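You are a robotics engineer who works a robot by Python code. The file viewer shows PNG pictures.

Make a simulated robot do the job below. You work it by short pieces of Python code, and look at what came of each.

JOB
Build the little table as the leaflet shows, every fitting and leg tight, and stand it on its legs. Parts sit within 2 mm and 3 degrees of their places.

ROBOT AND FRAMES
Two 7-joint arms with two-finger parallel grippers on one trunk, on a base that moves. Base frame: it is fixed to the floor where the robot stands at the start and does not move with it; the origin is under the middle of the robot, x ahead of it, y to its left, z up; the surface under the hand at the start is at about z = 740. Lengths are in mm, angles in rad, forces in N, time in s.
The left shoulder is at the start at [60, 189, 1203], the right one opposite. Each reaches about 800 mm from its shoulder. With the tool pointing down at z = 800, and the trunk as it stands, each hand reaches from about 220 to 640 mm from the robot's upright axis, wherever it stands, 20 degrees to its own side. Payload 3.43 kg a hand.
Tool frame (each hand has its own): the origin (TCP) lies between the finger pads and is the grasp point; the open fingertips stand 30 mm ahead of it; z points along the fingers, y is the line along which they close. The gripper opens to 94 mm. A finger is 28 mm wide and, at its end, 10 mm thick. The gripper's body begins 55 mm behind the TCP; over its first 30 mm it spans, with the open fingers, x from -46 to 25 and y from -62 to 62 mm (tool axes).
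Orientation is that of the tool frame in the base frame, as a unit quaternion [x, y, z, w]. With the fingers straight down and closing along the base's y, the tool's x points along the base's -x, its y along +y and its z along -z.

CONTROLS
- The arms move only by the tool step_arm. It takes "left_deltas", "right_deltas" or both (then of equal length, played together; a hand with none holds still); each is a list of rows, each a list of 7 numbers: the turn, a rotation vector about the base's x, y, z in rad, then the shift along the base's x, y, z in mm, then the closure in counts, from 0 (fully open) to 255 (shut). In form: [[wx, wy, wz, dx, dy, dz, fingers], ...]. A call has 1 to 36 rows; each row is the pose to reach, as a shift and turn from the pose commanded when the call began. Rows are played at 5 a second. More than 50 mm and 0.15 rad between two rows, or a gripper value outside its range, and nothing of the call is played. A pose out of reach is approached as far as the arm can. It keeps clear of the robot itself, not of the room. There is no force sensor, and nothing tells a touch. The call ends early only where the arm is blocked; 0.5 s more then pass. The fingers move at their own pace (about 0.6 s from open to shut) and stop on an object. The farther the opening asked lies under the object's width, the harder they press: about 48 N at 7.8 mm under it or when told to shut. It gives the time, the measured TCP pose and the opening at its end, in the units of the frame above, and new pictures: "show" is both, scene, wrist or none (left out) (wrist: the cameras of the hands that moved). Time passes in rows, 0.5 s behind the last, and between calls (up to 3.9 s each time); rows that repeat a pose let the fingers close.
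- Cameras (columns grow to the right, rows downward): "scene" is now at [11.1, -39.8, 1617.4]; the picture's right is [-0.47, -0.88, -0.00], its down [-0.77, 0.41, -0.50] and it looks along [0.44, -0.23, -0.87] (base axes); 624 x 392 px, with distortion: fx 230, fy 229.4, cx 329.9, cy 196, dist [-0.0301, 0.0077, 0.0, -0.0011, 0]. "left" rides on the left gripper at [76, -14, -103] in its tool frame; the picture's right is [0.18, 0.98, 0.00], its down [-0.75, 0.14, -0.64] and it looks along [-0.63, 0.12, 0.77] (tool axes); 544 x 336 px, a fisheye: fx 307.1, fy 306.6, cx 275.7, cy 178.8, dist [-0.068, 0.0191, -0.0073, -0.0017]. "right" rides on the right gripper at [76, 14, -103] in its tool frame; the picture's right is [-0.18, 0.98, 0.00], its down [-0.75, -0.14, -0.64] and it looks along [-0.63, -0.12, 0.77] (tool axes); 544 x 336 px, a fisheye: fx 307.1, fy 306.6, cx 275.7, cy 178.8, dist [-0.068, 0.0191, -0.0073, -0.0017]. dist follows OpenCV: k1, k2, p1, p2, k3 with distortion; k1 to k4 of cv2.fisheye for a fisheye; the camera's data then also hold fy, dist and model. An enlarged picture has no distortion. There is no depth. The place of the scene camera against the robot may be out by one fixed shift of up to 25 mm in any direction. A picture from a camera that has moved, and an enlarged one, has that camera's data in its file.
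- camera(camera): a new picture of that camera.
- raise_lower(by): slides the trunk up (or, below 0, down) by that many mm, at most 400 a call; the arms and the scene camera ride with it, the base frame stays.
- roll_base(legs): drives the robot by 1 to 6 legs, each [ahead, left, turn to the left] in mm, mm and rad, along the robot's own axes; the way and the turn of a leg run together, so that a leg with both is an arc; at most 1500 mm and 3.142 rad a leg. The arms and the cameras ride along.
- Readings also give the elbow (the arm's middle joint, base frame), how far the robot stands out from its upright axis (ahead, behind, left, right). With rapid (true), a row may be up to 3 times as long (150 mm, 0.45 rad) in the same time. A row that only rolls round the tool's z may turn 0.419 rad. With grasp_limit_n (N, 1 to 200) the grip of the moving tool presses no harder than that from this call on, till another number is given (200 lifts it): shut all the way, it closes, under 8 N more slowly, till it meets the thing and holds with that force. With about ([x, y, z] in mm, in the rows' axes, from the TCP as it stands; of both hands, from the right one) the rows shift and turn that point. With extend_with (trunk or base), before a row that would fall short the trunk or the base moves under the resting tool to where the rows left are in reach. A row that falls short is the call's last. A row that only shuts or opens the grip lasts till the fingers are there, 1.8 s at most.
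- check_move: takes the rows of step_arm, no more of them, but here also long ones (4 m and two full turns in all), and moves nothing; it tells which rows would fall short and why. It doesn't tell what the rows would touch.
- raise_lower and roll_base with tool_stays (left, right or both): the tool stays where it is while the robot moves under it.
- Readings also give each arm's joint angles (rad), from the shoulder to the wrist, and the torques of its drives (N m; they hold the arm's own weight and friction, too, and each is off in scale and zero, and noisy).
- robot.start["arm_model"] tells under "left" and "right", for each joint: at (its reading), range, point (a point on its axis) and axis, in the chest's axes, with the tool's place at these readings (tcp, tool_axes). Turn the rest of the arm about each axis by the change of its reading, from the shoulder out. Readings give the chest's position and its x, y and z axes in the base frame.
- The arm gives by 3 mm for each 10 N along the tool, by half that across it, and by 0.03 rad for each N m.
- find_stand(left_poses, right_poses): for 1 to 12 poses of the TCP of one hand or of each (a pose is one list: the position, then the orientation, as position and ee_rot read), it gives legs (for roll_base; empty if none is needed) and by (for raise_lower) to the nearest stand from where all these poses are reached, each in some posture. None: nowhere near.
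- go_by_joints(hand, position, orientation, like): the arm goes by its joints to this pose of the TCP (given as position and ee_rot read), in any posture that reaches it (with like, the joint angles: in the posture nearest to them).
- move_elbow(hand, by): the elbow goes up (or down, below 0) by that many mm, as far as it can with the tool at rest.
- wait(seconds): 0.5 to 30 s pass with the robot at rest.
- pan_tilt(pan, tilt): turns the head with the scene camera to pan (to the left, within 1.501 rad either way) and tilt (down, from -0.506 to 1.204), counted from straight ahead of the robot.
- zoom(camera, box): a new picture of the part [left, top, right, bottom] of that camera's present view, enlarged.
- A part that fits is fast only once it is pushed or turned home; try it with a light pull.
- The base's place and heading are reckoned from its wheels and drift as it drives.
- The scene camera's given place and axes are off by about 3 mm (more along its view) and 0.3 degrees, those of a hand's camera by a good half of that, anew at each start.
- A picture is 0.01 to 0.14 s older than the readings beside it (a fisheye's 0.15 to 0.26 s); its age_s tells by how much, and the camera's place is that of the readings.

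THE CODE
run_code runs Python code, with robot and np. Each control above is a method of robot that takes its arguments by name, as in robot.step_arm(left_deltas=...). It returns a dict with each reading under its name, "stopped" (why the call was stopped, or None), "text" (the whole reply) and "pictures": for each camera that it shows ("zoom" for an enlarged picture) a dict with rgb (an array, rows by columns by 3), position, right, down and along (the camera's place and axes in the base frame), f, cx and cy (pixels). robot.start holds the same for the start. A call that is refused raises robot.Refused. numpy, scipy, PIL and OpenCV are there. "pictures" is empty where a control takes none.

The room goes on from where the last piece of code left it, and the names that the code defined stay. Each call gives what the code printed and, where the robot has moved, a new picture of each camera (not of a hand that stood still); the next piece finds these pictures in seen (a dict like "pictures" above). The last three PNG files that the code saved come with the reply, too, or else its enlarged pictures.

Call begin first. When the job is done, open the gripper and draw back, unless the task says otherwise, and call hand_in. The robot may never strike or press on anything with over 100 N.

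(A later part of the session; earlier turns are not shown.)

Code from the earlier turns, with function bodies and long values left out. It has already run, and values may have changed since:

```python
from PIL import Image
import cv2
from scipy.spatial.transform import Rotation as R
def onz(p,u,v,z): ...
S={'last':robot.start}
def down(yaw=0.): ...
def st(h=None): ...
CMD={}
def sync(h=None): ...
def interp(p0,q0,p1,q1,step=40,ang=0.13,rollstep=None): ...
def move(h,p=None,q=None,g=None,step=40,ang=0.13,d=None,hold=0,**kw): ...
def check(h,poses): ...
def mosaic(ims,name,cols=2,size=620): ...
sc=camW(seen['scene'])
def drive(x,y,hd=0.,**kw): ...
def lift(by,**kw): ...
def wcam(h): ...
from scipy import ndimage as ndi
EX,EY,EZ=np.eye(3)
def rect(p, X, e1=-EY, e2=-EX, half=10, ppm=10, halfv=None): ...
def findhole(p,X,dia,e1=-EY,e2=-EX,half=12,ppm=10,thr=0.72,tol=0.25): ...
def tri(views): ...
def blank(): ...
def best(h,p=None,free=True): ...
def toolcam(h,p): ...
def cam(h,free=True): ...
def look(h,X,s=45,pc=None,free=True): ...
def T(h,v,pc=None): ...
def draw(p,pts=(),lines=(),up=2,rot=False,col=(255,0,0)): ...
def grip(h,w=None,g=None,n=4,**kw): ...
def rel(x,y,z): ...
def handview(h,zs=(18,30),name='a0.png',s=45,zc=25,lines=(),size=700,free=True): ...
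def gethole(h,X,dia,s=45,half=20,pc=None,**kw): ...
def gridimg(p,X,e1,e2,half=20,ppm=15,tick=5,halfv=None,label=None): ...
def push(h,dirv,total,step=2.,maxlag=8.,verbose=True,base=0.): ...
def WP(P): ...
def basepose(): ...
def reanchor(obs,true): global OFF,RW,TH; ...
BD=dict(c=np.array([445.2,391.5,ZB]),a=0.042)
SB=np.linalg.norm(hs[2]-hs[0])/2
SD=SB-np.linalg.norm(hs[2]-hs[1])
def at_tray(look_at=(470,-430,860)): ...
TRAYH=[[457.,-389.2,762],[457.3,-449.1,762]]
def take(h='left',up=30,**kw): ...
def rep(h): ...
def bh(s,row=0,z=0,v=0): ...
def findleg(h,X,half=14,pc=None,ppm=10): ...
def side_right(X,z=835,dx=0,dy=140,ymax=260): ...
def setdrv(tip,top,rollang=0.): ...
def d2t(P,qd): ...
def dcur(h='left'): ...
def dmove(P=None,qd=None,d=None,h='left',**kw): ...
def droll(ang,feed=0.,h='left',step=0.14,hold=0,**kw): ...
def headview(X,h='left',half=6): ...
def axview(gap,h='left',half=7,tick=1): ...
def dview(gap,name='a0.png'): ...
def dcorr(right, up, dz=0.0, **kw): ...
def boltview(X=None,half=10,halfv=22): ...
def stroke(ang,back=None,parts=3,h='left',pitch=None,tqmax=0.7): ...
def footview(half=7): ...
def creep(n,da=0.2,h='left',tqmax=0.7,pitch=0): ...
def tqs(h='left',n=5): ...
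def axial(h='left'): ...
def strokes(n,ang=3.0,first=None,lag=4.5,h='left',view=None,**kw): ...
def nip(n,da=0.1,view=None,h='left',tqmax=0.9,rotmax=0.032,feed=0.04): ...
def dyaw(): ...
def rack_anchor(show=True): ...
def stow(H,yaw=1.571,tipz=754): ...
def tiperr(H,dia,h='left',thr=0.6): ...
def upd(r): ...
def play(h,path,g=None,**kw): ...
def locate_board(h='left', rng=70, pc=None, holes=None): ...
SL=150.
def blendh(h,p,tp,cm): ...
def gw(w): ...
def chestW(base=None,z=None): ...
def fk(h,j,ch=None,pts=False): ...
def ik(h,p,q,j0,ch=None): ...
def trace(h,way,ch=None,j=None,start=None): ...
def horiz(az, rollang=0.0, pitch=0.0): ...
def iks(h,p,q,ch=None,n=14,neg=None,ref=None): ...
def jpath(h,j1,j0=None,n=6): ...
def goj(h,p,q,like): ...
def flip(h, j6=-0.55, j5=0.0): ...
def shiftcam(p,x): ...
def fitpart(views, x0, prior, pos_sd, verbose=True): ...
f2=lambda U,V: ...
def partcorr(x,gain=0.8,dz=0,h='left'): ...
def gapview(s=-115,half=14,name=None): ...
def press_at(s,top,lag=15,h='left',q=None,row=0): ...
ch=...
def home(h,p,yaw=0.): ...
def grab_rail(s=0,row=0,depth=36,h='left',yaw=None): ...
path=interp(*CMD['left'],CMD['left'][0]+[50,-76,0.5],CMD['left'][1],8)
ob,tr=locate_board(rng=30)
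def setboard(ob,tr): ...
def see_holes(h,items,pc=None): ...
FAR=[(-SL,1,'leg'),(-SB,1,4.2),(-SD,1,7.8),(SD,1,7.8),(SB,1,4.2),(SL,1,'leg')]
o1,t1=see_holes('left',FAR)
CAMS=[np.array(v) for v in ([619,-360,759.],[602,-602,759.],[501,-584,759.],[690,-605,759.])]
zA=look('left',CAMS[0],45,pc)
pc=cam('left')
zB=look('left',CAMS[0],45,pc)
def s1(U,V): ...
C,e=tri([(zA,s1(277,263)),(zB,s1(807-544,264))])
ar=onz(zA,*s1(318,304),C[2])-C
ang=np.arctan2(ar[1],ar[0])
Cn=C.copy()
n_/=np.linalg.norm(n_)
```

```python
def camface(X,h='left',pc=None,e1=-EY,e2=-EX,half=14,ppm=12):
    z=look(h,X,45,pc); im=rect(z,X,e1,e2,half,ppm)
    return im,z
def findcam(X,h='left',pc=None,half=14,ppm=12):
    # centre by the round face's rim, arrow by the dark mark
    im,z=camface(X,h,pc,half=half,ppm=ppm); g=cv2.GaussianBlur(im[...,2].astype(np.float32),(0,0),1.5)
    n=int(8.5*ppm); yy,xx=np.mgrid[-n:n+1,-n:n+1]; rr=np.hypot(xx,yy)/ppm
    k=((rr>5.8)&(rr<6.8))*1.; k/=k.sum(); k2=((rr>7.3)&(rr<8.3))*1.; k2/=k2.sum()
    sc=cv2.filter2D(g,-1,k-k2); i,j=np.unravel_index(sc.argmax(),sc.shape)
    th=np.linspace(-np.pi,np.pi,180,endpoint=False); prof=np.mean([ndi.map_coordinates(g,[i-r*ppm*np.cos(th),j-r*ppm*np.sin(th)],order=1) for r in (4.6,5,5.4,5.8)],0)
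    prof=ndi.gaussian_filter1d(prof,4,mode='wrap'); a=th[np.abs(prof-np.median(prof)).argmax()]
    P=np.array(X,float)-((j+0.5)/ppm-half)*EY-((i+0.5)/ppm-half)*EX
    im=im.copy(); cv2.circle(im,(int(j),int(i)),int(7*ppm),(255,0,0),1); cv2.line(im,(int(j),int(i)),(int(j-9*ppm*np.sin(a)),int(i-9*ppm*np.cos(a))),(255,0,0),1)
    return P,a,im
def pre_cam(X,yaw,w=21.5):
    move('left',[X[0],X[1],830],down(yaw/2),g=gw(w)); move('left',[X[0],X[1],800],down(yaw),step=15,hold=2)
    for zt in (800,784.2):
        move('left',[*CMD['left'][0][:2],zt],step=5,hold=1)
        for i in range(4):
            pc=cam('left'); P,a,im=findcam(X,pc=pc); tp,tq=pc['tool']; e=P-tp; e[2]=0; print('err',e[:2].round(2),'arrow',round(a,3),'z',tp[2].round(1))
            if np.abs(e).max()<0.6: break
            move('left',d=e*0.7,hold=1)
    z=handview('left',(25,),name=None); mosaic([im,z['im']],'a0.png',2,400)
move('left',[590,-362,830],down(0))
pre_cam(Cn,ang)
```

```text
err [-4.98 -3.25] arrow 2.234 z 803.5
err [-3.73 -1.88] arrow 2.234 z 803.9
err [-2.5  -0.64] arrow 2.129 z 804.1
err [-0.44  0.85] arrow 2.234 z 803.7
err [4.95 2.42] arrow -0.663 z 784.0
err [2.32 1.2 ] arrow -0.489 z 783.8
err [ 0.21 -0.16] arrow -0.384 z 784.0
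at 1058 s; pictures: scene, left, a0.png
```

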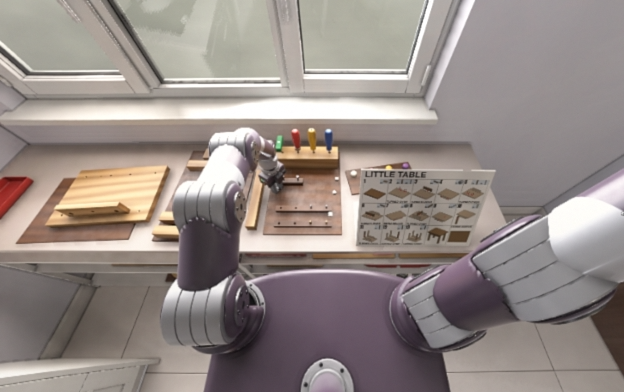

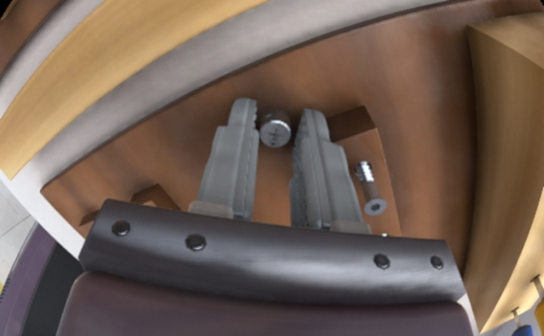

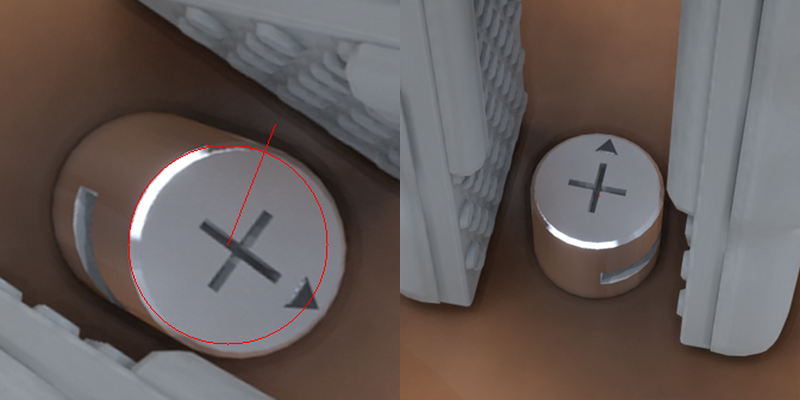

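```python
move('left',d=CMD['left'][1].apply([-0.9,0,0]),hold=1)
take()
def inhand(zt,half=12,h='left',name=None):
    z=toolcam(h,look(h,T(h,[0,0,zt]),45)); im=gridimg(z,[0,0,zt],-EY,EX,half,16,2)
    if name: Image.fromarray(im).save(name)
    return im
_=inhand(25,name='a0.png')
```

```text
width 12.3
at 1062 s; pictures: scene, left, a0.png
```

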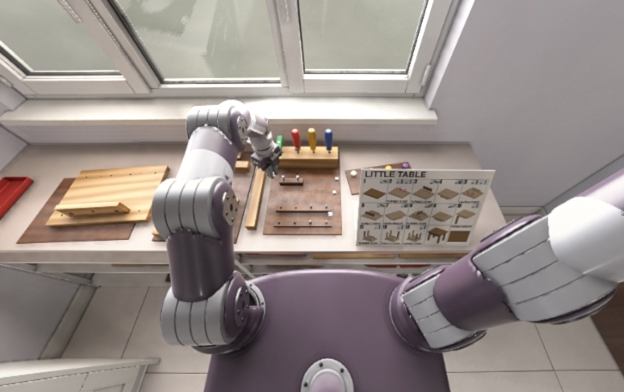

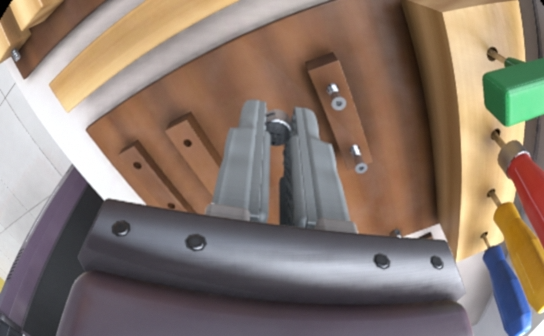

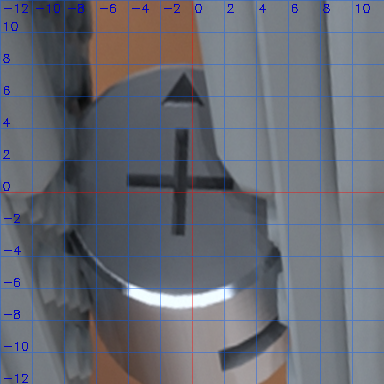

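```python
def level(h,p,q,guess,via=None):
    # from a tool-down pose to a level one: flip the wrist, then rows
    flip(h); 
    way=(via or [])+[(np.array(p,float),q)]; t_=check(h,way); print(t_)
    if 'every row' in t_:
        for a,b_ in way: move(h,a,b_)
    else:
        j,e=ik(h,np.array(p,float),q,np.array(guess)); goj(h,p,q,j)
    print(S['last'][h+'_joint angles'])
def turn_left():
    drive(30,-220,0); drive(30,-220,1.571)
def anchor_right(z=960,rng=70):
    X=bh(0,0.5); move('right',[*X[:2],z]+np.array([-10,-60,0]),down(basepose()[2]),g=0,hold=2)
    ob,tr=locate_board('right',rng=rng)
    return ob,tr
move('left',rel(400,200,950),down(-0.6)); turn_left()
move('left',rel(380,60,960),down(1.571-1.9)); st()
level('left',[230,130,940],horiz(0.3,-2.5),[-0.6,1.0,0.5,1.4,-0.8,-1.4,-2.4],via=[([80,170,950],horiz(1.1,-2.0,0.2))])
st(); blank()
```

```text
left p [-18.8 164.9 961. ] x [-0.946, 0.324, -0.004] z [0.002, -0.004, -1.0] grip 12.3 j [-0.379, 0.234, 0.646, 1.738, 0.009, 0.525, -1.51]
right p [473.8 -53.1 978.8] x [-0.662, -0.75, -0.003] z [-0.001, 0.004, -1.0] grip 83.5 j [1.143, 0.284, 0.211, 2.311, 0.012, 0.333, -0.449]
base [32.396, -214.985, 1.551] chest z 1154.3 out [436.0, 236.0, 273.0, 491.0] t 1074.2 stopped None
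flip to [  4. 224. 960.] [-0.38  0.23  0.99  1.93  0.   -1.09 -1.51] 0.0
every row is in reach
[-0.675, 0.642, 1.201, 1.227, -0.579, -1.511, -2.464]
left p [230.2 130.4 940.2] x [-0.171, 0.571, 0.803] z [0.957, 0.29, -0.002] grip 12.3 j [-0.675, 0.642, 1.201, 1.227, -0.579, -1.511, -2.464]
right p [473.6 -53.1 978.9] x [-0.662, -0.75, -0.003] z [-0.001, 0.004, -1.0] grip 83.5 j [1.141, 0.29, 0.216, 2.311, 0.012, 0.323, -0.449]
base [32.396, -214.985, 1.551] chest z 1155.7 out [396.0, 236.0, 279.0, 491.0] t 1081.4 stopped None
at 1081 s; pictures: scene, right, left, n.png
```

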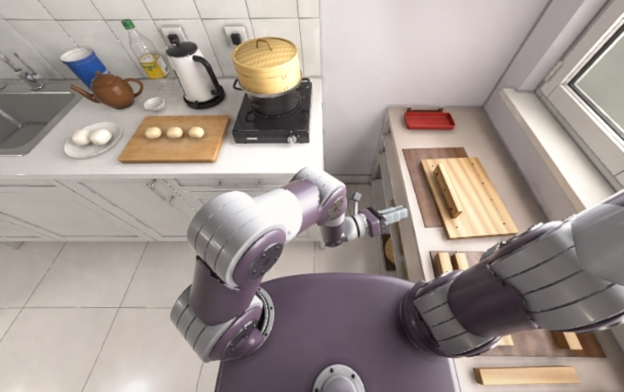

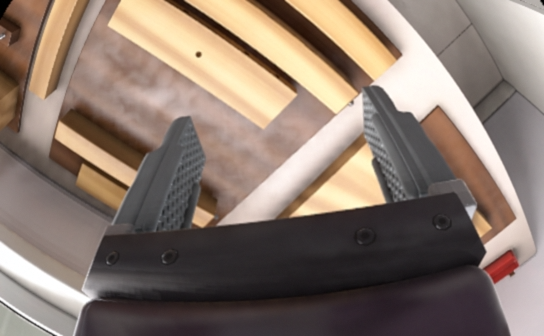

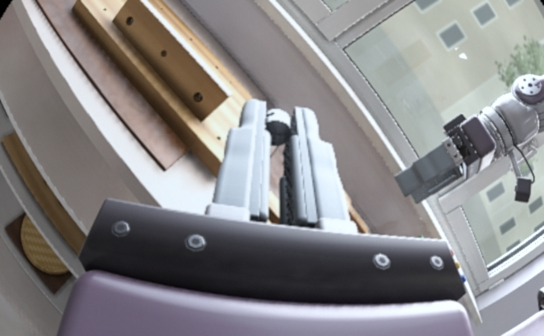

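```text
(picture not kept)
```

```python
drive(60,-110,basepose()[2])
move('right',[560,250,980],down(0.3),g=0,hold=2)
ob,tr=locate_board('right'); reanchor(ob,tr)
ch=chestW((112,-20,1.571),1050)
for s in (SB,-SB):
    X=bh(s,v=-9-37.5,z=24); j,e=ik('left',X,horiz(BD['a'],3.1416),np.array([-0.6,1.0,0.5,1.4,-0.9,-1.4,-2.4]),ch); print(j.round(2),e,fk('left',j,ch,True)[2][3:6].round(0).tolist())
sc=wcam('scene'); sc=shiftcam(sc,np.array([0,0,-15,0,0,0.]))
Image.fromarray(gridimg(sc,[100,400,860],EY*-1,-EX,300,1.3,50)).save('a0.png'); st()
```

```text
coarse 55 -0.078 [18.5 -7.   0. ] 0 fine
Traceback (most recent call last):
  File "code134", line 3, in <module>
    ob,tr=locate_board('right'); reanchor(ob,tr)
                                 ~~~~~~~~^^^^^^^
  File "code39", line 13, in reanchor
    o=np.array(obs,float)[:,:2]; t=np.array(true,float)[:,:2]; a=0.
      ~~~~~~~~~~~~~~~~~~~^^^^^^
IndexError: too many indices for array: array is 1-dimensional, but 2 were indexed
at 1085 s; pictures: scene, right, left, 1846_zoom.png, 1847_zoom.png, 1848_zoom.png
```

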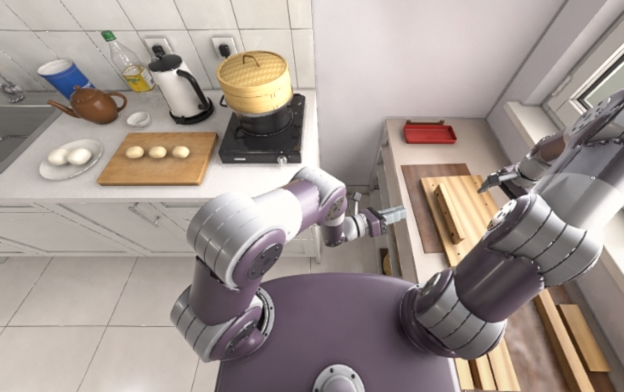

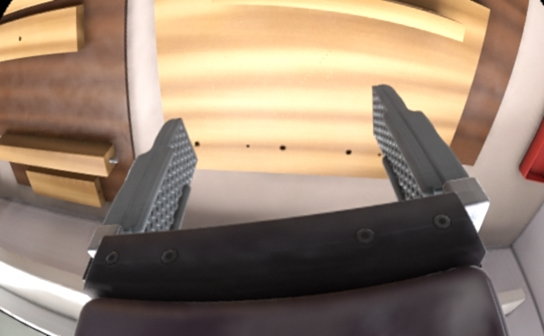

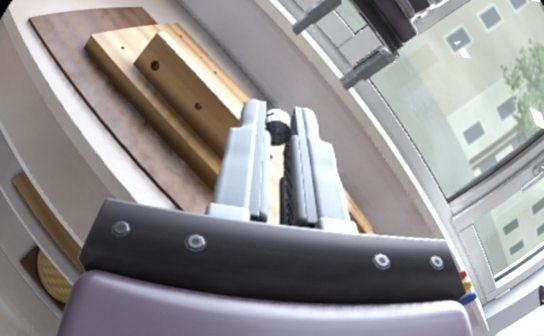

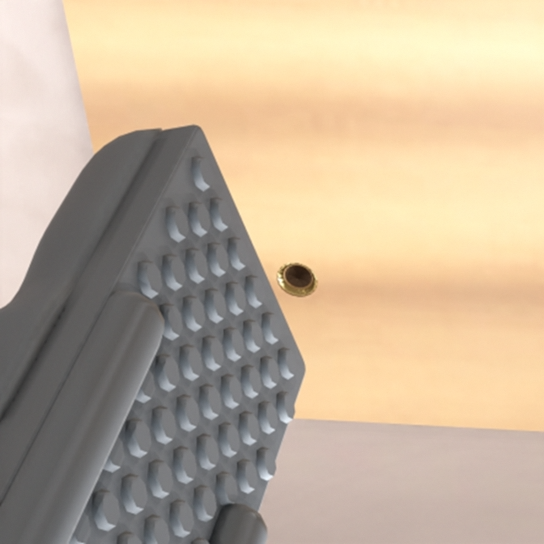

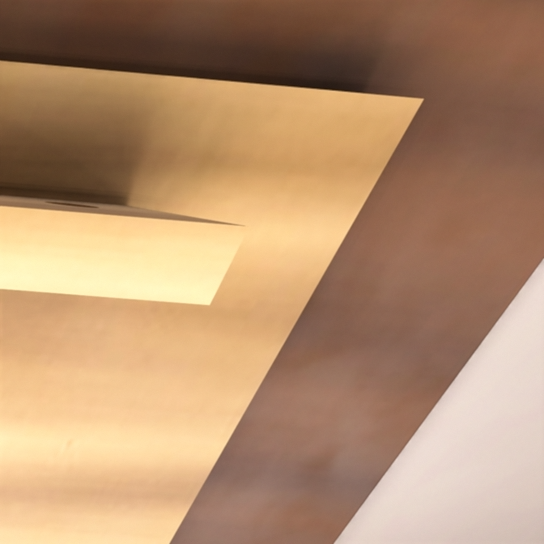

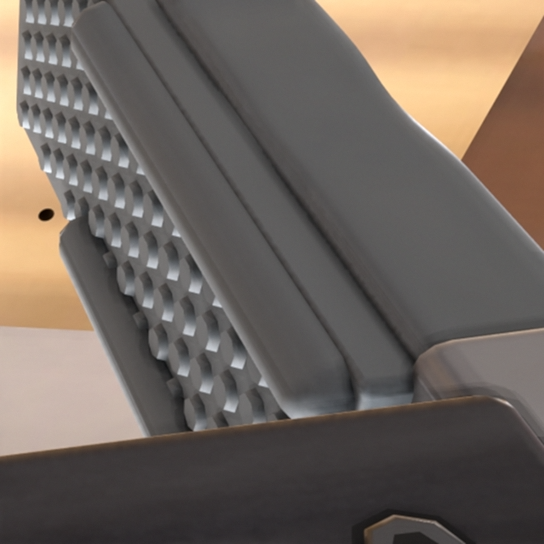

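```python
def locate(h,items,rng=60,pc=None,amax=0.1):
    pc=pc or cam(h); C=np.mean([bh(s,r) for s,r,d in items],0); ppm=2; hw,hv=260,210
    im=rect(pc,C,half=hw,ppm=ppm,halfv=hv).astype(np.float32); g=im[...,0]
    dog=cv2.GaussianBlur(g,(0,0),10)-cv2.GaussianBlur(g,(0,0),3)
    wood=cv2.GaussianBlur(((im[...,0]>im[...,2]*1.15)&(im[...,0]>120)).astype(np.float32),(0,0),10)>0.65
    pad=np.pad(np.where(wood,np.minimum(dog,35),0),rng*ppm); bestv=(-1,)
    for a in np.arange(-amax,amax+1e-3,0.006):
        Ra=R.from_euler('z',a); acc=np.zeros((2*rng*ppm,2*rng*ppm),np.float32)
        for s,r,d in items:
            v=Ra.apply(bh(s,r)-C); i=int(round((hv-v[0])*ppm)); j=int(round((hw-v[1])*ppm))
            acc+=pad[i:i+2*rng*ppm,j:j+2*rng*ppm]
        i,j=np.unravel_index(acc.argmax(),acc.shape)
        if acc.max()>bestv[0]: bestv=(acc.max(),a,np.array([rng-i/ppm,rng-j/ppm,0]))
    v,a,sh=bestv; ob=[];tr=[]
    for s,r,d in items:
        X=C+sh+R.from_euler('z',a).apply(bh(s,r)-C)
        if d=='leg': f=findleg(h,X,pc=pc,half=11)
        else:
            z=look(h,X,45,pc); f=None if z is None else findhole(z,X,d,half=9); f=None if f is None else f[0]
        if f is not None: ob.append(f); tr.append(bh(s,r))
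    print('coarse',round(float(v)),round(a,3),sh,len(ob),'fine'); blank()
    return ob,tr
move('right',[670,270,920],down(0.1),hold=2)
ob,tr=locate('right',FAR); reanchor(ob,tr)
ch=chestW((112,-20,1.571),1050)
for s in (SB,-SB):
    X=bh(s,v=-9-37.5,z=24); j,e=ik('left',X,horiz(BD['a'],3.1416),np.array([-0.6,1.0,0.5,1.4,-0.9,-1.4,-2.4]),ch); print(j.round(2),e,fk('left',j,ch,True)[2][3:6].round(0).tolist())
sc=wcam('scene'); sc=shiftcam(sc,np.array([0,0,-15,0,0,0.]))
Image.fromarray(gridimg(sc,[100,400,860],EY*-1,-EX,300,1.3,50)).save('a0.png'); st()
```

```text
coarse 210 -0.04 [  8.5 -13.5   0. ] 6 fine
reanchor: angle 0.0186 shift [-9.  13.5] res 0.63 base [  60.55 -116.19    1.57]
[-0.74  1.42  0.31  0.92 -0.83 -1.22 -2.78] 0.0061208063218066815 [[129.0, 267.0, 1016.0], [178.0, 320.0, 957.0], [237.0, 384.0, 795.0]]
[-1.08  0.93  1.13  0.75 -0.45 -1.27 -3.  ] 0.04740723563123283 [[142.0, 157.0, 1040.0], [196.0, 186.0, 969.0], [248.0, 214.0, 795.0]]
left p [248.4 239.2 940.2] x [-0.184, 0.569, 0.802] z [0.95, 0.313, -0.004] grip 12.3 j [-0.677, 0.641, 1.203, 1.23, -0.579, -1.511, -2.464]
right p [660.6 283.8 920. ] x [-0.993, -0.116, 0.0] z [0.001, -0.008, -1.0] grip 93.8 j [0.883, 1.117, -0.03, 1.161, -0.005, 0.895, 0.576]
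base [60.554, -116.19, 1.575] chest z 1155.9 out [461.0, 250.0, 279.0, 656.0] t 1086.5 stopped None
at 1086 s; pictures: scene, right, n.png, a0.png
```

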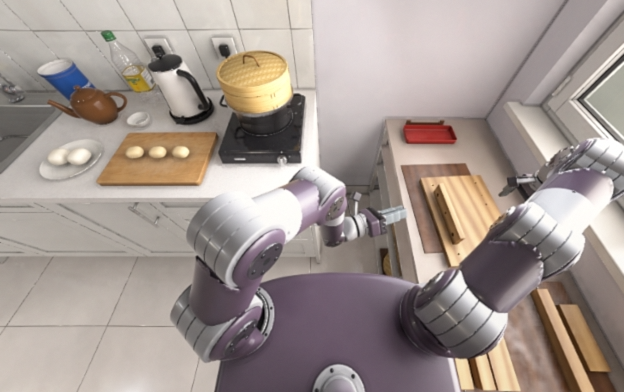

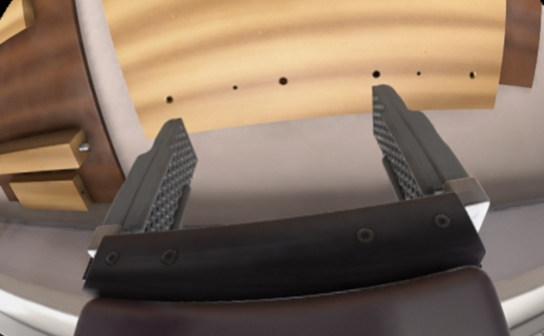

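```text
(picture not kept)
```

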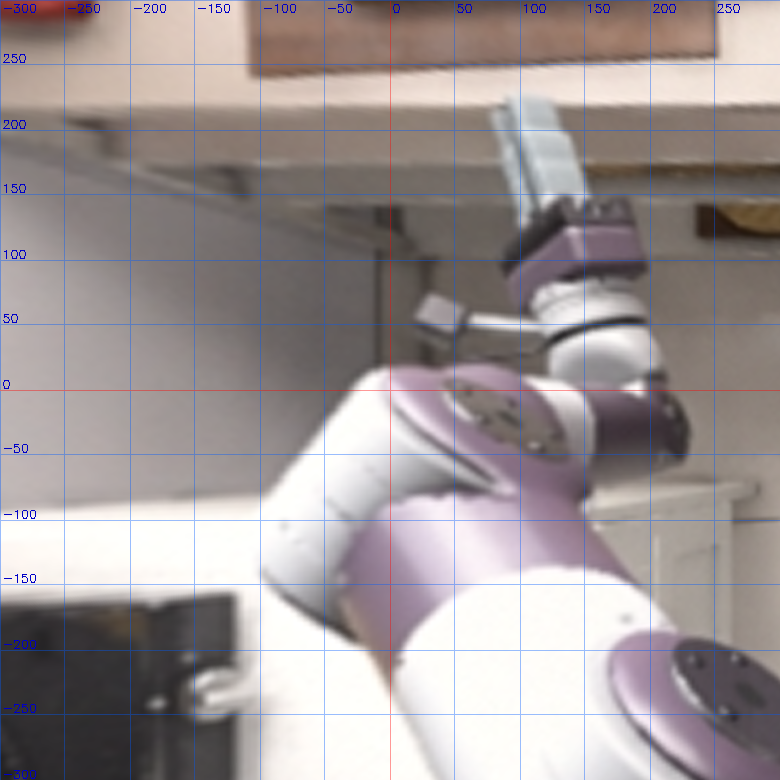

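```python
def NV(): return R.from_euler('z',BD['a']).apply(EX)
def UV(): return R.from_euler('z',BD['a']).apply(EY)
move('right',[600,200,1000],down(0.1)); move('left',d=[0,0,40])
drive(110,-20,1.571); lift(1055-S['last']['chest position'][2])
move('right',[680,290,900],down(0.1),hold=2)
ob,tr=locate('right',FAR,rng=25,amax=0.04); reanchor(ob,tr)
def backstop(s,gap=1.5,press=0):
    q=down(BD['a']); move('right',bh(s,v=9+14+14,z=125),q,g=255); move('right',bh(s,v=9+14+10,z=33),step=20); move('right',bh(s,v=9+14+gap,z=31.5-press),step=4,hold=1)
backstop(SB)
qC=horiz(BD['a'],3.1416)
def camhole(s): return bh(s,v=-9,z=24)
way=[(camhole(SB)-NV()*130+[0,0,40],horiz(BD['a'],-2.9)),(camhole(SB)-NV()*(37.5+22),qC)]
print(check('left',way))
for p,q in way: move('left',p,q,hold=1)
st()
def faceview(h,X,half=16,ppm=14,free=True,tick=2):
    z=look(h,X,45,free=free); return gridimg(z,X,-UV(),-EZ,half,ppm,tick),z
def topview(X,half=20,ppm=12,h='right'):
    z=look(h,X,45,free=False); return gridimg(z,X,-UV(),-NV(),half,ppm,2),z
a,zl=faceview('left',camhole(SB)); b_,zr=topview(camhole(SB)-NV()*10)
mosaic([a,b_],'a0.png',2,480)
```

```text
coarse 210 -0.016 [0.5 0.5 0. ] 6 fine
reanchor: angle -0.0001 shift [-0.5 -0.7] res 0.71 base [108.89 -18.63   1.57]
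every row is in reach
left p [418.6 398.1 795.4] x [0.003, 0.004, 1.0] z [0.998, 0.066, -0.003] grip 12.3 j [-0.716, 1.237, 0.773, 0.583, -0.871, -1.196, -2.73]
right p [513.6 401.6 801.7] x [-0.998, -0.067, 0.001] z [-0.001, -0.003, -1.0] grip 0.0 j [0.543, 0.757, 0.218, 1.677, -0.002, 0.487, 0.965]
base [108.888, -18.63, 1.571] chest z 1055.6 out [474.0, 262.0, 279.0, 458.0] t 1098.9 stopped None
at 1099 s; pictures: scene, right, left, n.png, a0.png
```

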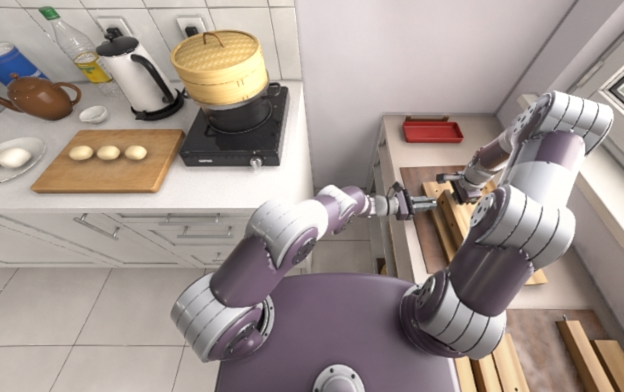

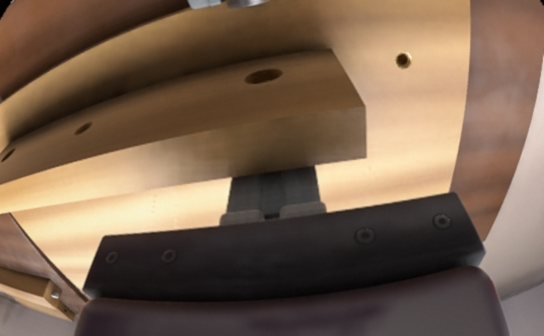

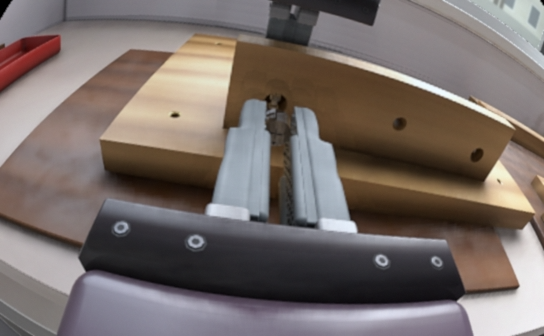

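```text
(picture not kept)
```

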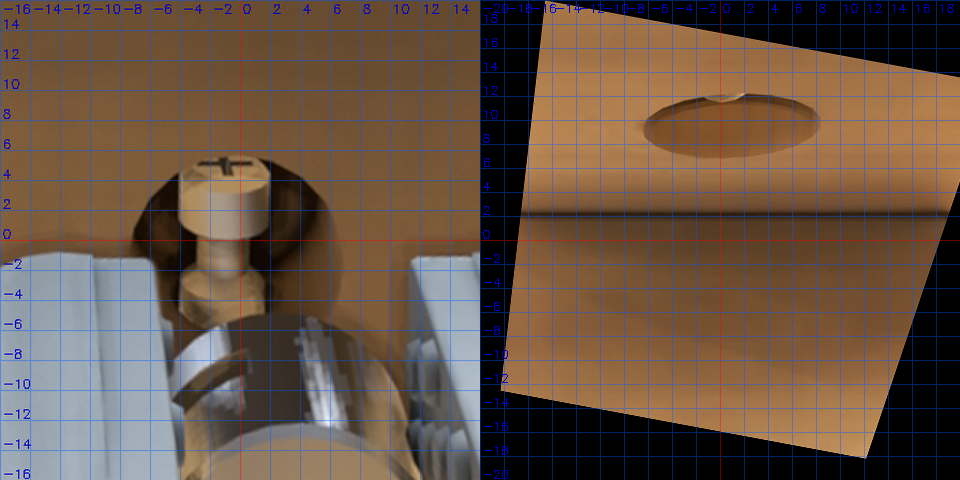

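```python
move('left',d=NV()*15+[0,0,-0.8],step=5,hold=2); rep('left')
def camviews(s,gap,name='a0.png'):
    # left: the rail's face in tool axes, centred on the cam's axis; right: from above at the cam's top line
    X=np.r_[CAMXY,CAMZ+gap]; z=toolcam('left',look('left',T('left',X),45,free=False))
    a=gridimg(z,X,EY,-EX,12,20,2,label='left cam: right=+y tool, up=+x')
    for r_ in (7.4,): cv2.circle(a,(240,240),int(r_*20),(0,255,0),1)
    b_,zr=topview(camhole(s)+[0,0,0]-NV()*4,half=16,ppm=15)
    mosaic([a,b_],name,2,480)
CAMXY=[-0.7,0.5]; CAMZ=37.5
camviews(SB,7)
```

```text
p [435.  399.3 794.6] err [0.2 2.1 0.2] rot(tool) [ 4. -1. -0.] j7 -2.705 tq7 0.03 w 12.3
at 1101 s; pictures: scene, left, a0.png
```

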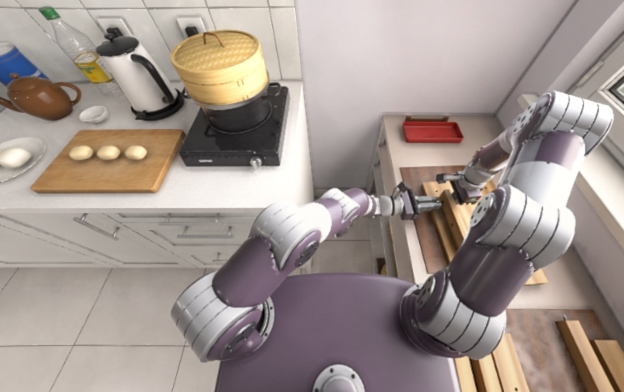

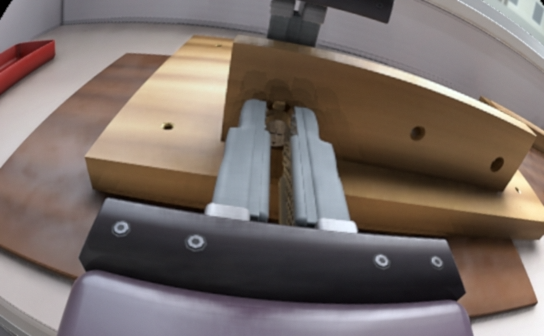

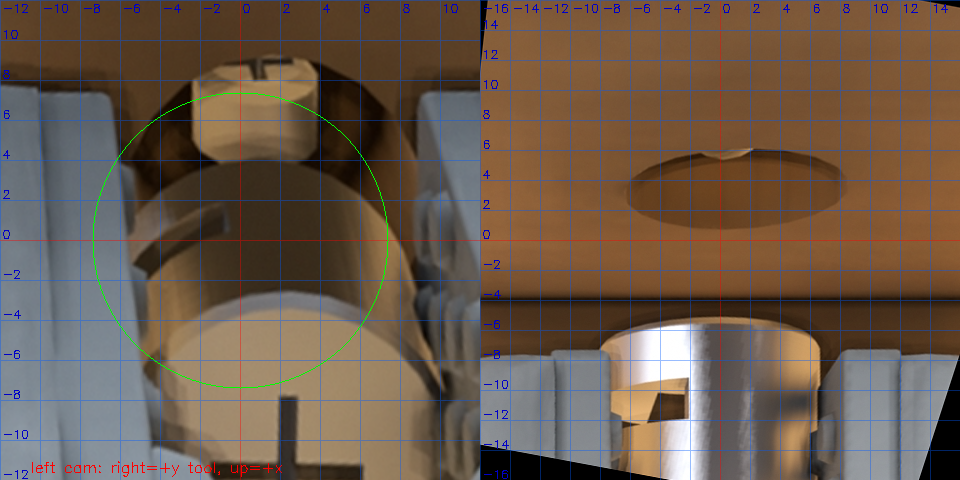

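```python
CAMXY=[0.9,0.35]; CAMZ=34.5
move('left',d=NV()*8-UV()*1.4,step=3,hold=2); rep('left')
camviews(SB,2.4)
```

```text
p [443.4 396.2 793.7] err [ 0.6 -0.2 -0.7] rot(tool) [ 1. -1. -0.] j7 -2.698 tq7 0.01 w 12.3
at 1102 s; pictures: scene, left, a0.png
```

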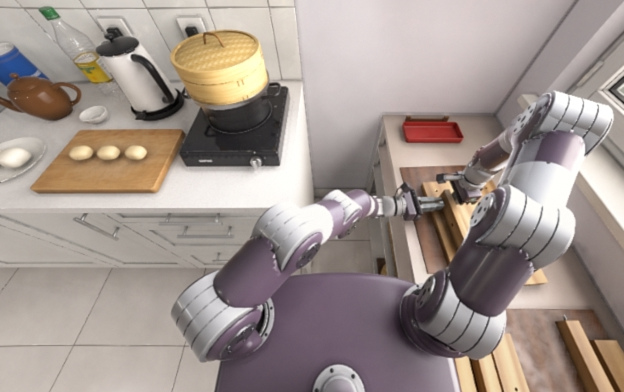

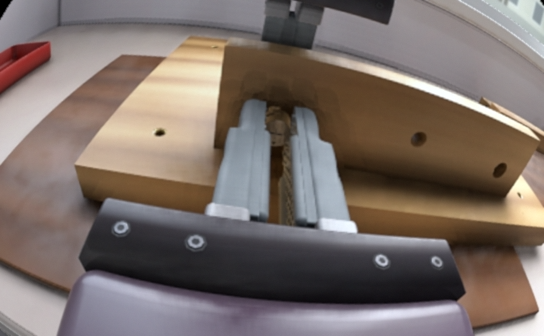

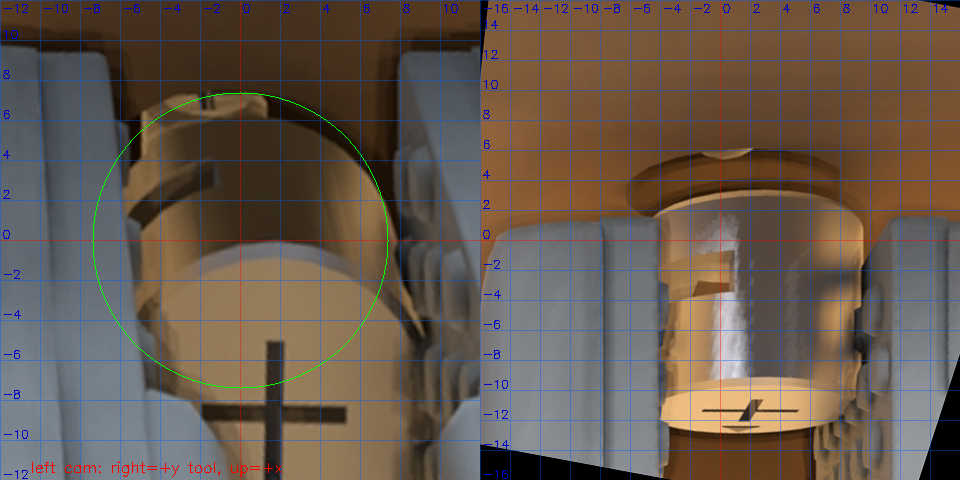

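```python
move('left',d=NV()*1.3+UV()*0.9,hold=2); rep('left')
camviews(SB,1.2)
```

```text
p [443.9 397.5 793.3] err [-0.2  0.1 -1.1] rot(tool) [-0. -1. -2.] j7 -2.695 tq7 -0.07 w 12.3
at 1103 s; pictures: scene, left, a0.png
```

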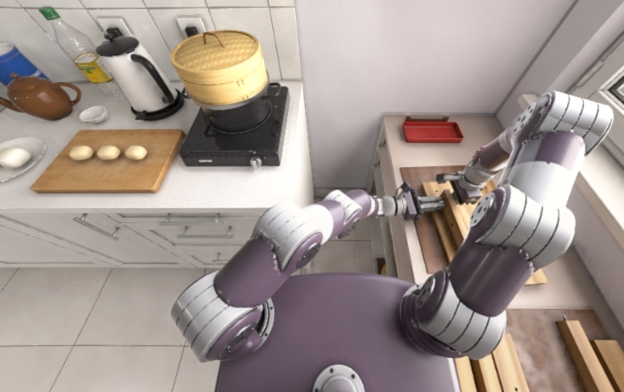

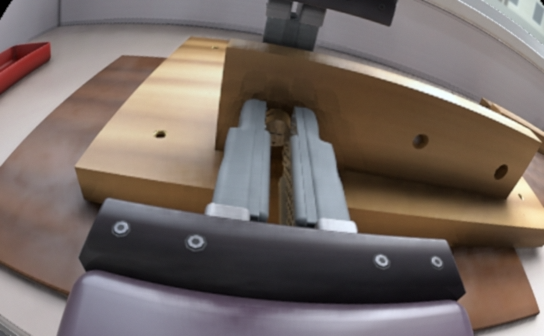

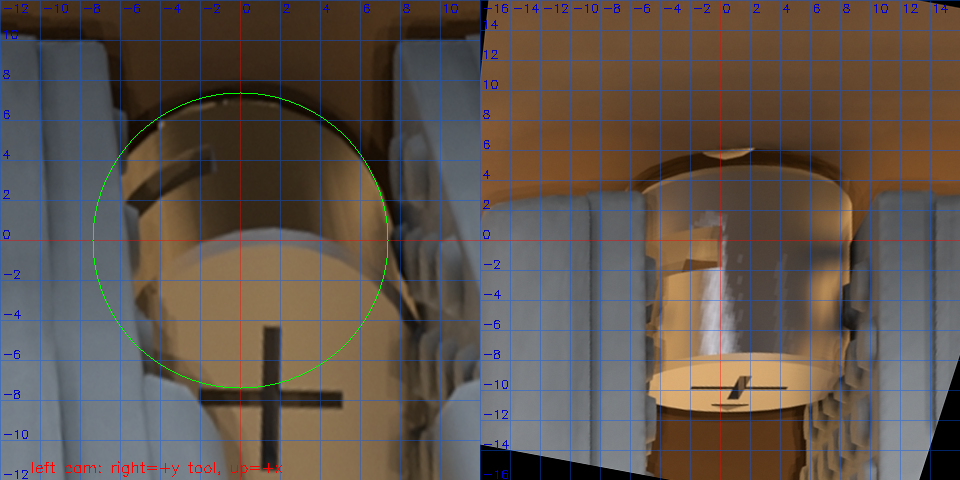

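```python
move('left',d=UV()*0.2)
push('left',NV(),7.5,step=1.5,maxlag=3); camviews(SB,-3)
```

```text
cmd [445.5 397.6 794.4] lag 0.4 err [-0.5  0.5 -0.7] rot [-2.  1.  2.] tq [-1.24, -14.07, -10.51, -3.95] 12.3
cmd [447.  397.7 794.4] lag -1.0 err [ 1.   0.  -0.3] rot [-0.  1. -2.] tq [-0.65, -13.38, -10.32, -4.3] 12.3
cmd [448.5 397.8 794.4] lag -0.9 err [ 0.9 -0.8 -0.4] rot [-0.  1. -2.] tq [0.19, -14.53, -12.04, -4.53] 12.3
cmd [450.  397.9 794.4] lag 0.2 err [-0.1 -0.8 -0.4] rot [-2.  1. -0.] tq [-0.8, -14.67, -12.39, -4.88] 12.3
cmd [451.5 398.  794.4] lag 1.9 err [-1.9 -0.2 -1.6] rot [-1. -0. -3.] tq [-1.77, -14.35, -11.77, -4.72] 12.3
at 1106 s; pictures: scene, left, a0.png
```

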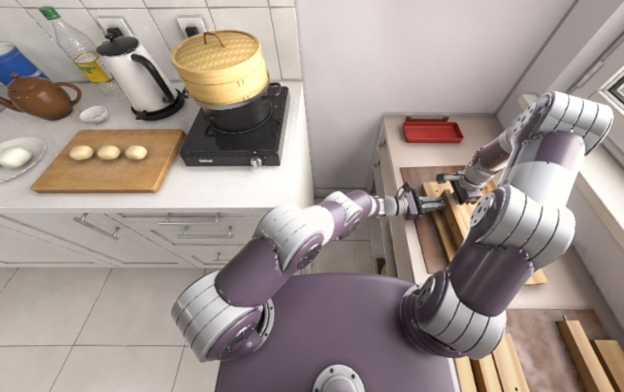

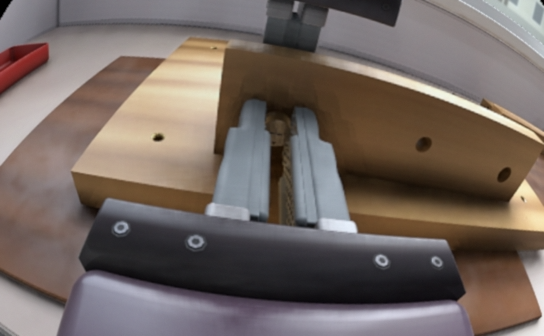

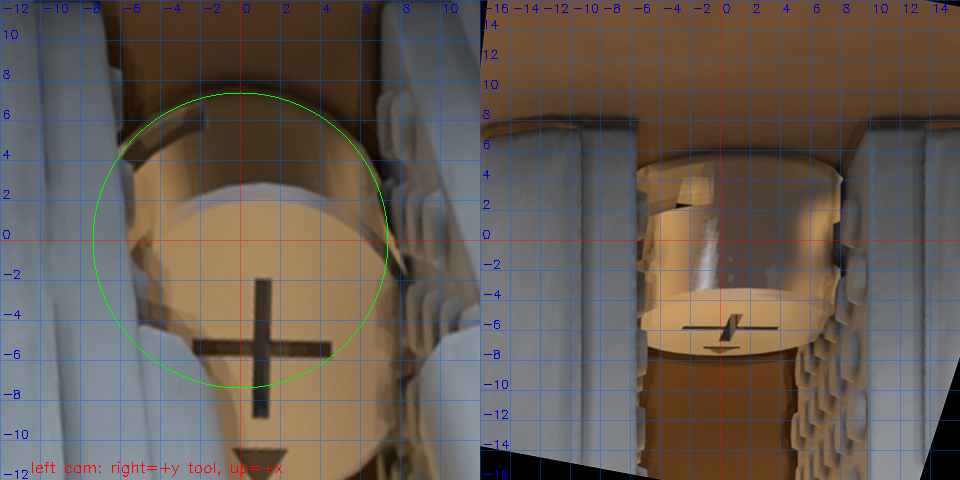

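```python
move('left',d=-NV()*1.7,hold=1)
print(grip('left',19.5)); a,_=topview(camhole(SB)-NV()*4,half=16,ppm=12)
move('left',d=-NV()*4.5,step=2,hold=1); b_,_=topview(camhole(SB)-NV()*4,half=16,ppm=12)
mosaic([a,b_],'a0.png',2,384)
```

```text
19.2
at 1108 s; pictures: scene, left, a0.png
```

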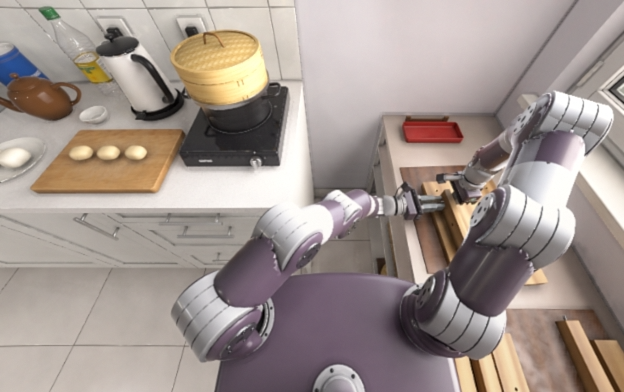

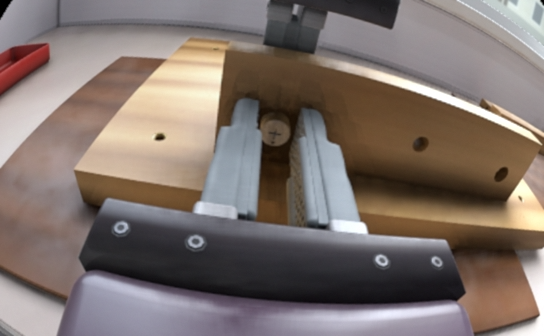

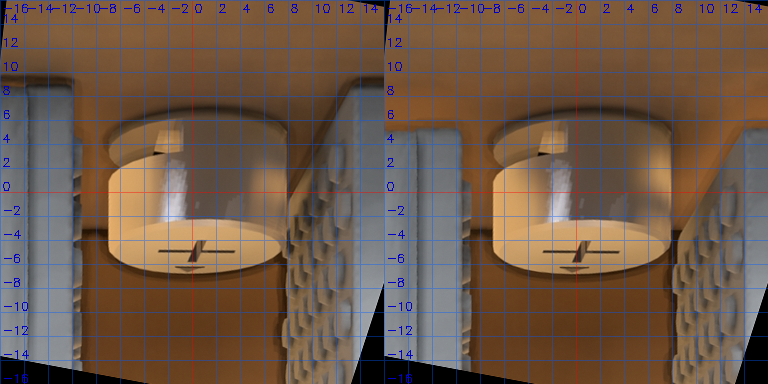

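```python
move('left',d=-NV()*9,step=4); grip('left',g=255)
l=push('left',NV(),19,step=1.5,maxlag=4.5,verbose=False); print(np.round(l,1)); rep('left'); rep('right')
a,_=topview(camhole(SB)-NV()*4,half=16,ppm=12)
move('left',d=-NV()*35,step=8,hold=1); b_,_=topview(camhole(SB)-NV()*4,half=16,ppm=12)
c_,_=faceview('left',camhole(SB),half=12,ppm=16)
mosaic([a,b_,c_],'a0.png',3,384)
```

```text
[-0.6 -1.5  0.5 -0.4  0.9  0.4 -0.1  0.9  0.2  1.5  2.6  4.3  6.6]
p [448.6 399.1 793.5] err [-6.7  0.9 -0.9] rot(tool) [ 1.  1. -3.] j7 -2.674 tq7 0.05 w 0.0
p [514.6 402.7 802. ] err [ 2.   0.4 -0.7] rot(tool) [ 1.  2. -0.] j7 0.958 tq7 -0.18 w 0.0
at 1118 s; pictures: scene, left, a0.png
```

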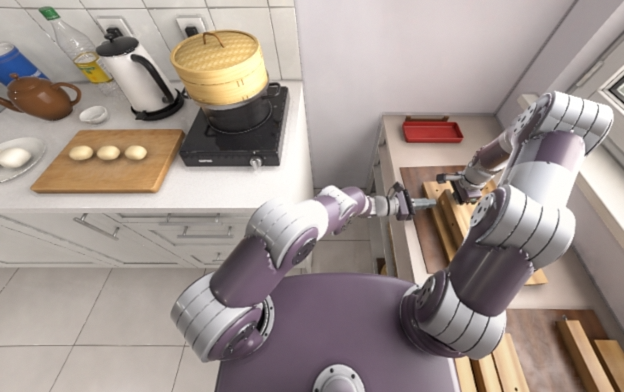

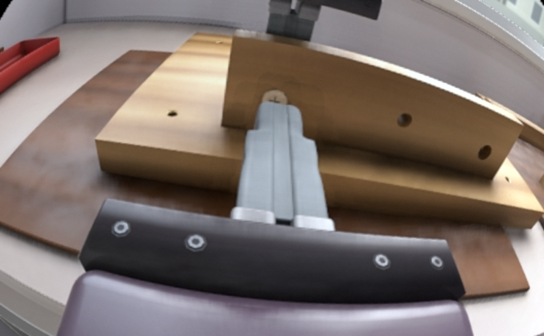

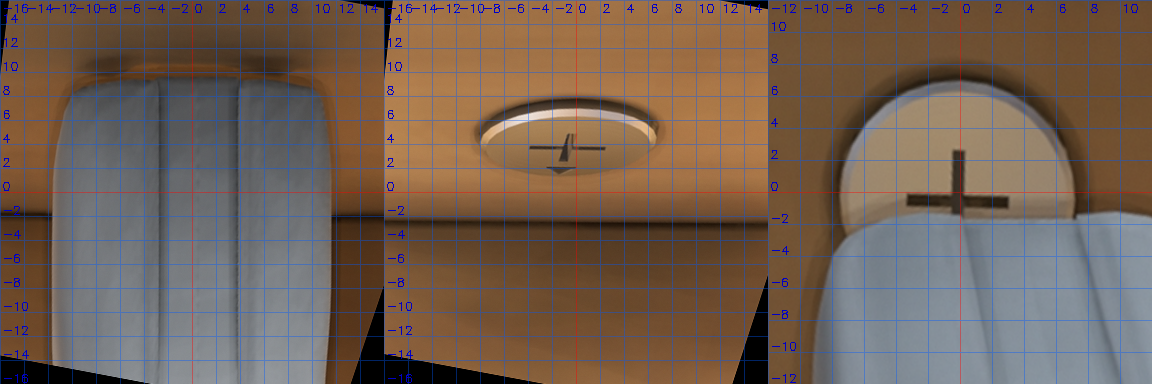

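```python
def leave_level():
    move('right',d=NV()*8); move('right',d=[0,0,130],g=255)
    P=CMD['left'][0]; move('left',P-NV()*90+[0,0,30]); 
    lift(1140-S['last']['chest position'][2])
    move('right',rel(200,-420,1000),down(basepose()[2]-0.8))
    drive(30,-220,basepose()[2])
    move('left',rel(350,-100,960),horiz(0.5,-2.3)); move('left',rel(420,30,960),horiz(1.2,-1.5,0.3))
    home('left',rel(400,200,960),yaw=basepose()[2])
    drive(30,-220,0)
leave_level(); st()
drive(45,-700,0)
move('left',[470,-430,880],down(0),g=0,hold=2)
def tray_anchor():
    pc=cam('left'); im=rect(pc,[480,-420,762],half=110,ppm=2,halfv=70).astype(np.float32); g=im[...,0]
    dog=np.minimum(cv2.GaussianBlur(g,(0,0),14)-cv2.GaussianBlur(g,(0,0),4),40)
    Image.fromarray(gridimg(pc,[480,-420,762],-EY,-EX,110,3,20,halfv=70)).save('a0.png'); return pc
pc=tray_anchor()
```

```text
left [0.04, 0.284, 0.499, 1.869, 0.0, 0.49, -0.042]
left p [425.9  -9.6 960.4] x [-1.0, -0.02, -0.001] z [0.001, 0.003, -1.0] grip 0.0 j [0.04, 0.283, 0.497, 1.869, -0.002, 0.492, -0.042]
right p [ 241.1 -636.7 1000. ] x [-0.711, 0.703, -0.003] z [0.004, -0.0, -1.0] grip 0.0 j [1.035, 0.063, 0.419, 2.18, 0.007, 0.475, -0.237]
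base [30.798, -221.433, 0.023] chest z 1146.6 out [446.0, 250.0, 256.0, 476.0] t 1137.6 stopped None
at 1143 s; pictures: scene, right, left, a0.png
```

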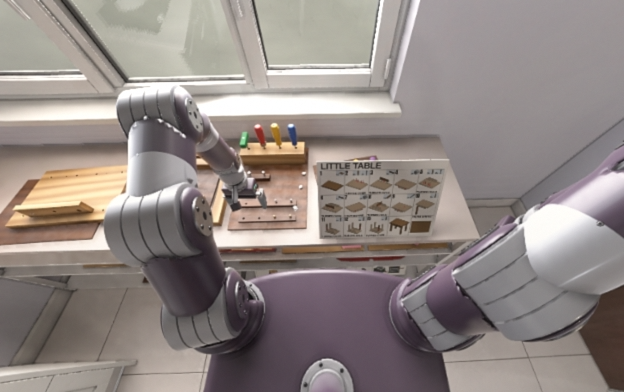

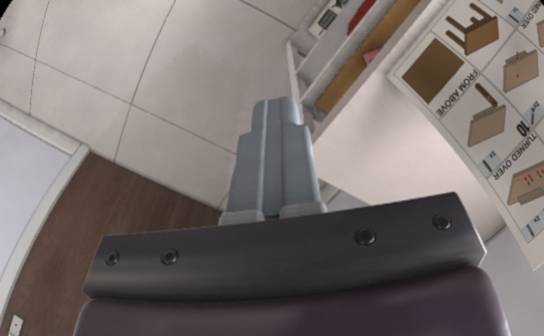

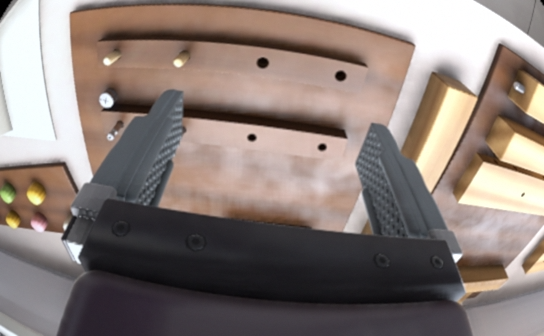

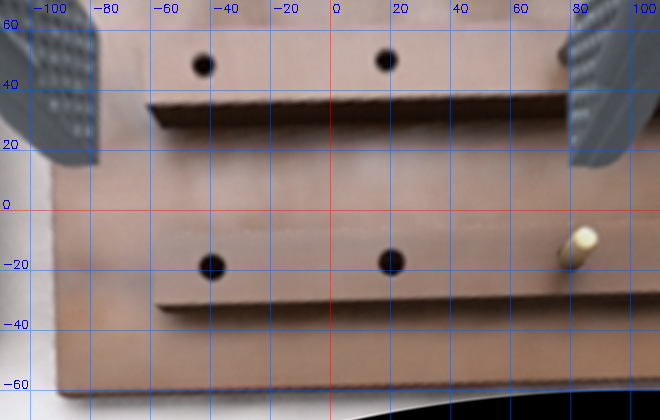

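```python
def tray_fix(guess=(0,0,0),pc=None):
    pc=pc or cam('left'); ob=[];tr=[]
    for X in TRAYH:
        sh=ob[0]-tr[0] if ob else np.array(guess,float)
        f=gethole('left',np.array(X)+sh,9.4,pc=pc,thr=0.6,half=26 if not ob else 12,s=70)[0]
        if f is not None: ob.append(f); tr.append(np.array(X))
    print(len(ob),'tray holes'); reanchor(ob,tr)
tray_fix((4,9,0),pc)
move('left',[540,-560,880],down(0),hold=2); pc=cam('left'); ims=[]
ZC=761.5
for X in ([501,-584,ZC],[602,-602,ZC],[680,-605,ZC]):
    z=look('left',X,45,pc); ims.append(gridimg(z,X,-EY,-EX,30,7,5))
mosaic(ims,'a0.png',3,420)
zs=look('scene',[560,-650,830],60); draw(zs,up=1).save('a1.png')
```

```text
2 tray holes
reanchor: angle -0.0213 shift [-4.8 -9. ] res 0.02 base [  33.96 -700.44   -0.02]
at 1145 s; pictures: scene, left, a0.png, a1.png
```

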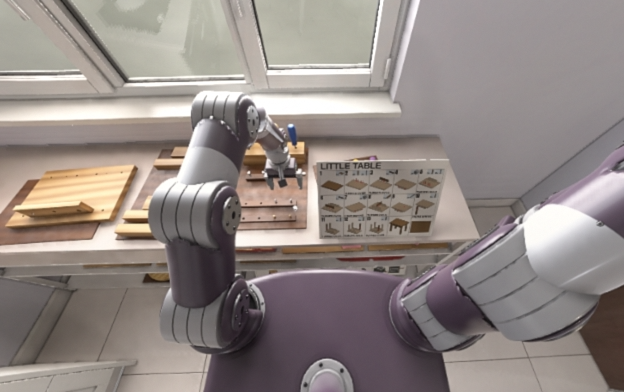

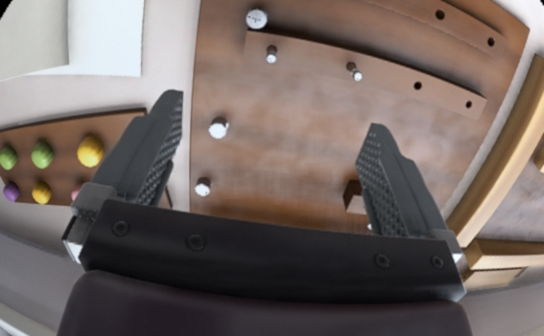

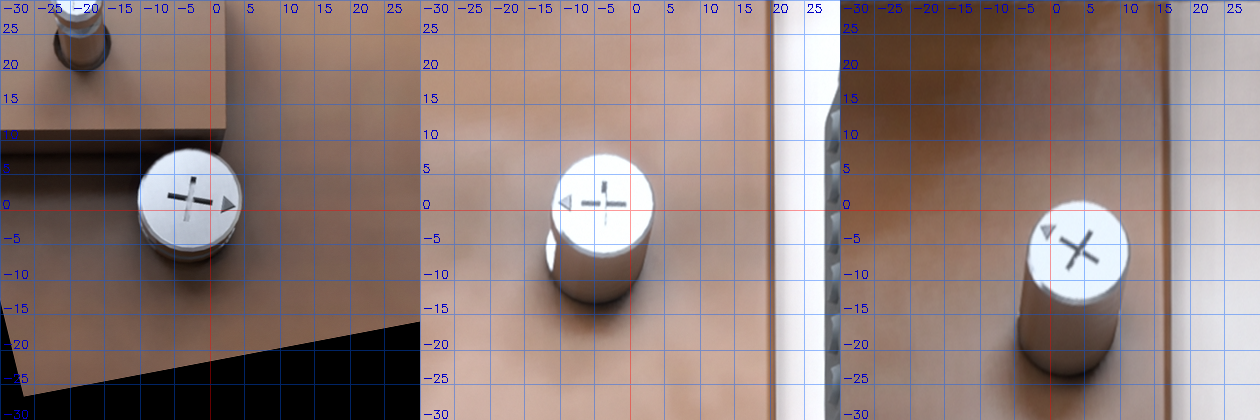

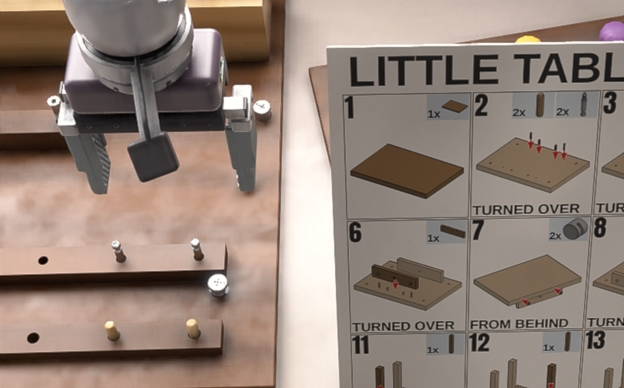

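```python
def pre_cam(X,yaw,w=24,zt=786.5):
    move('left',[X[0]-10,X[1]+10,850],down(yaw),g=gw(w)); move('left',[X[0],X[1],805],step=15,hold=1); move('left',[X[0],X[1],zt],step=6,hold=2); rep('left')
    zt_=best('left',wcam('left'))[0][2]-ZC; print('cam top in tool z',zt_)
    inhand(zt_,name='a0.png'); return zt_
drive(70,-700,0); move('left',[470,-430,880],down(0),hold=2); tray_fix()
zt=pre_cam([603,-598],1.55)
```

```text
2 tray holes
reanchor: angle -0.0013 shift [ 0.5 -0.8] res 0.0 base [  71.33 -700.36   -0.  ]
p [ 602.5 -597.   787.2] err [-0.5  1.   0.7] rot(tool) [-4. -2.  5.] j7 1.724 tq7 -0.03 w 23.8
cam top in tool z 25.31374014444964
at 1153 s; pictures: scene, right, left, a0.png
```

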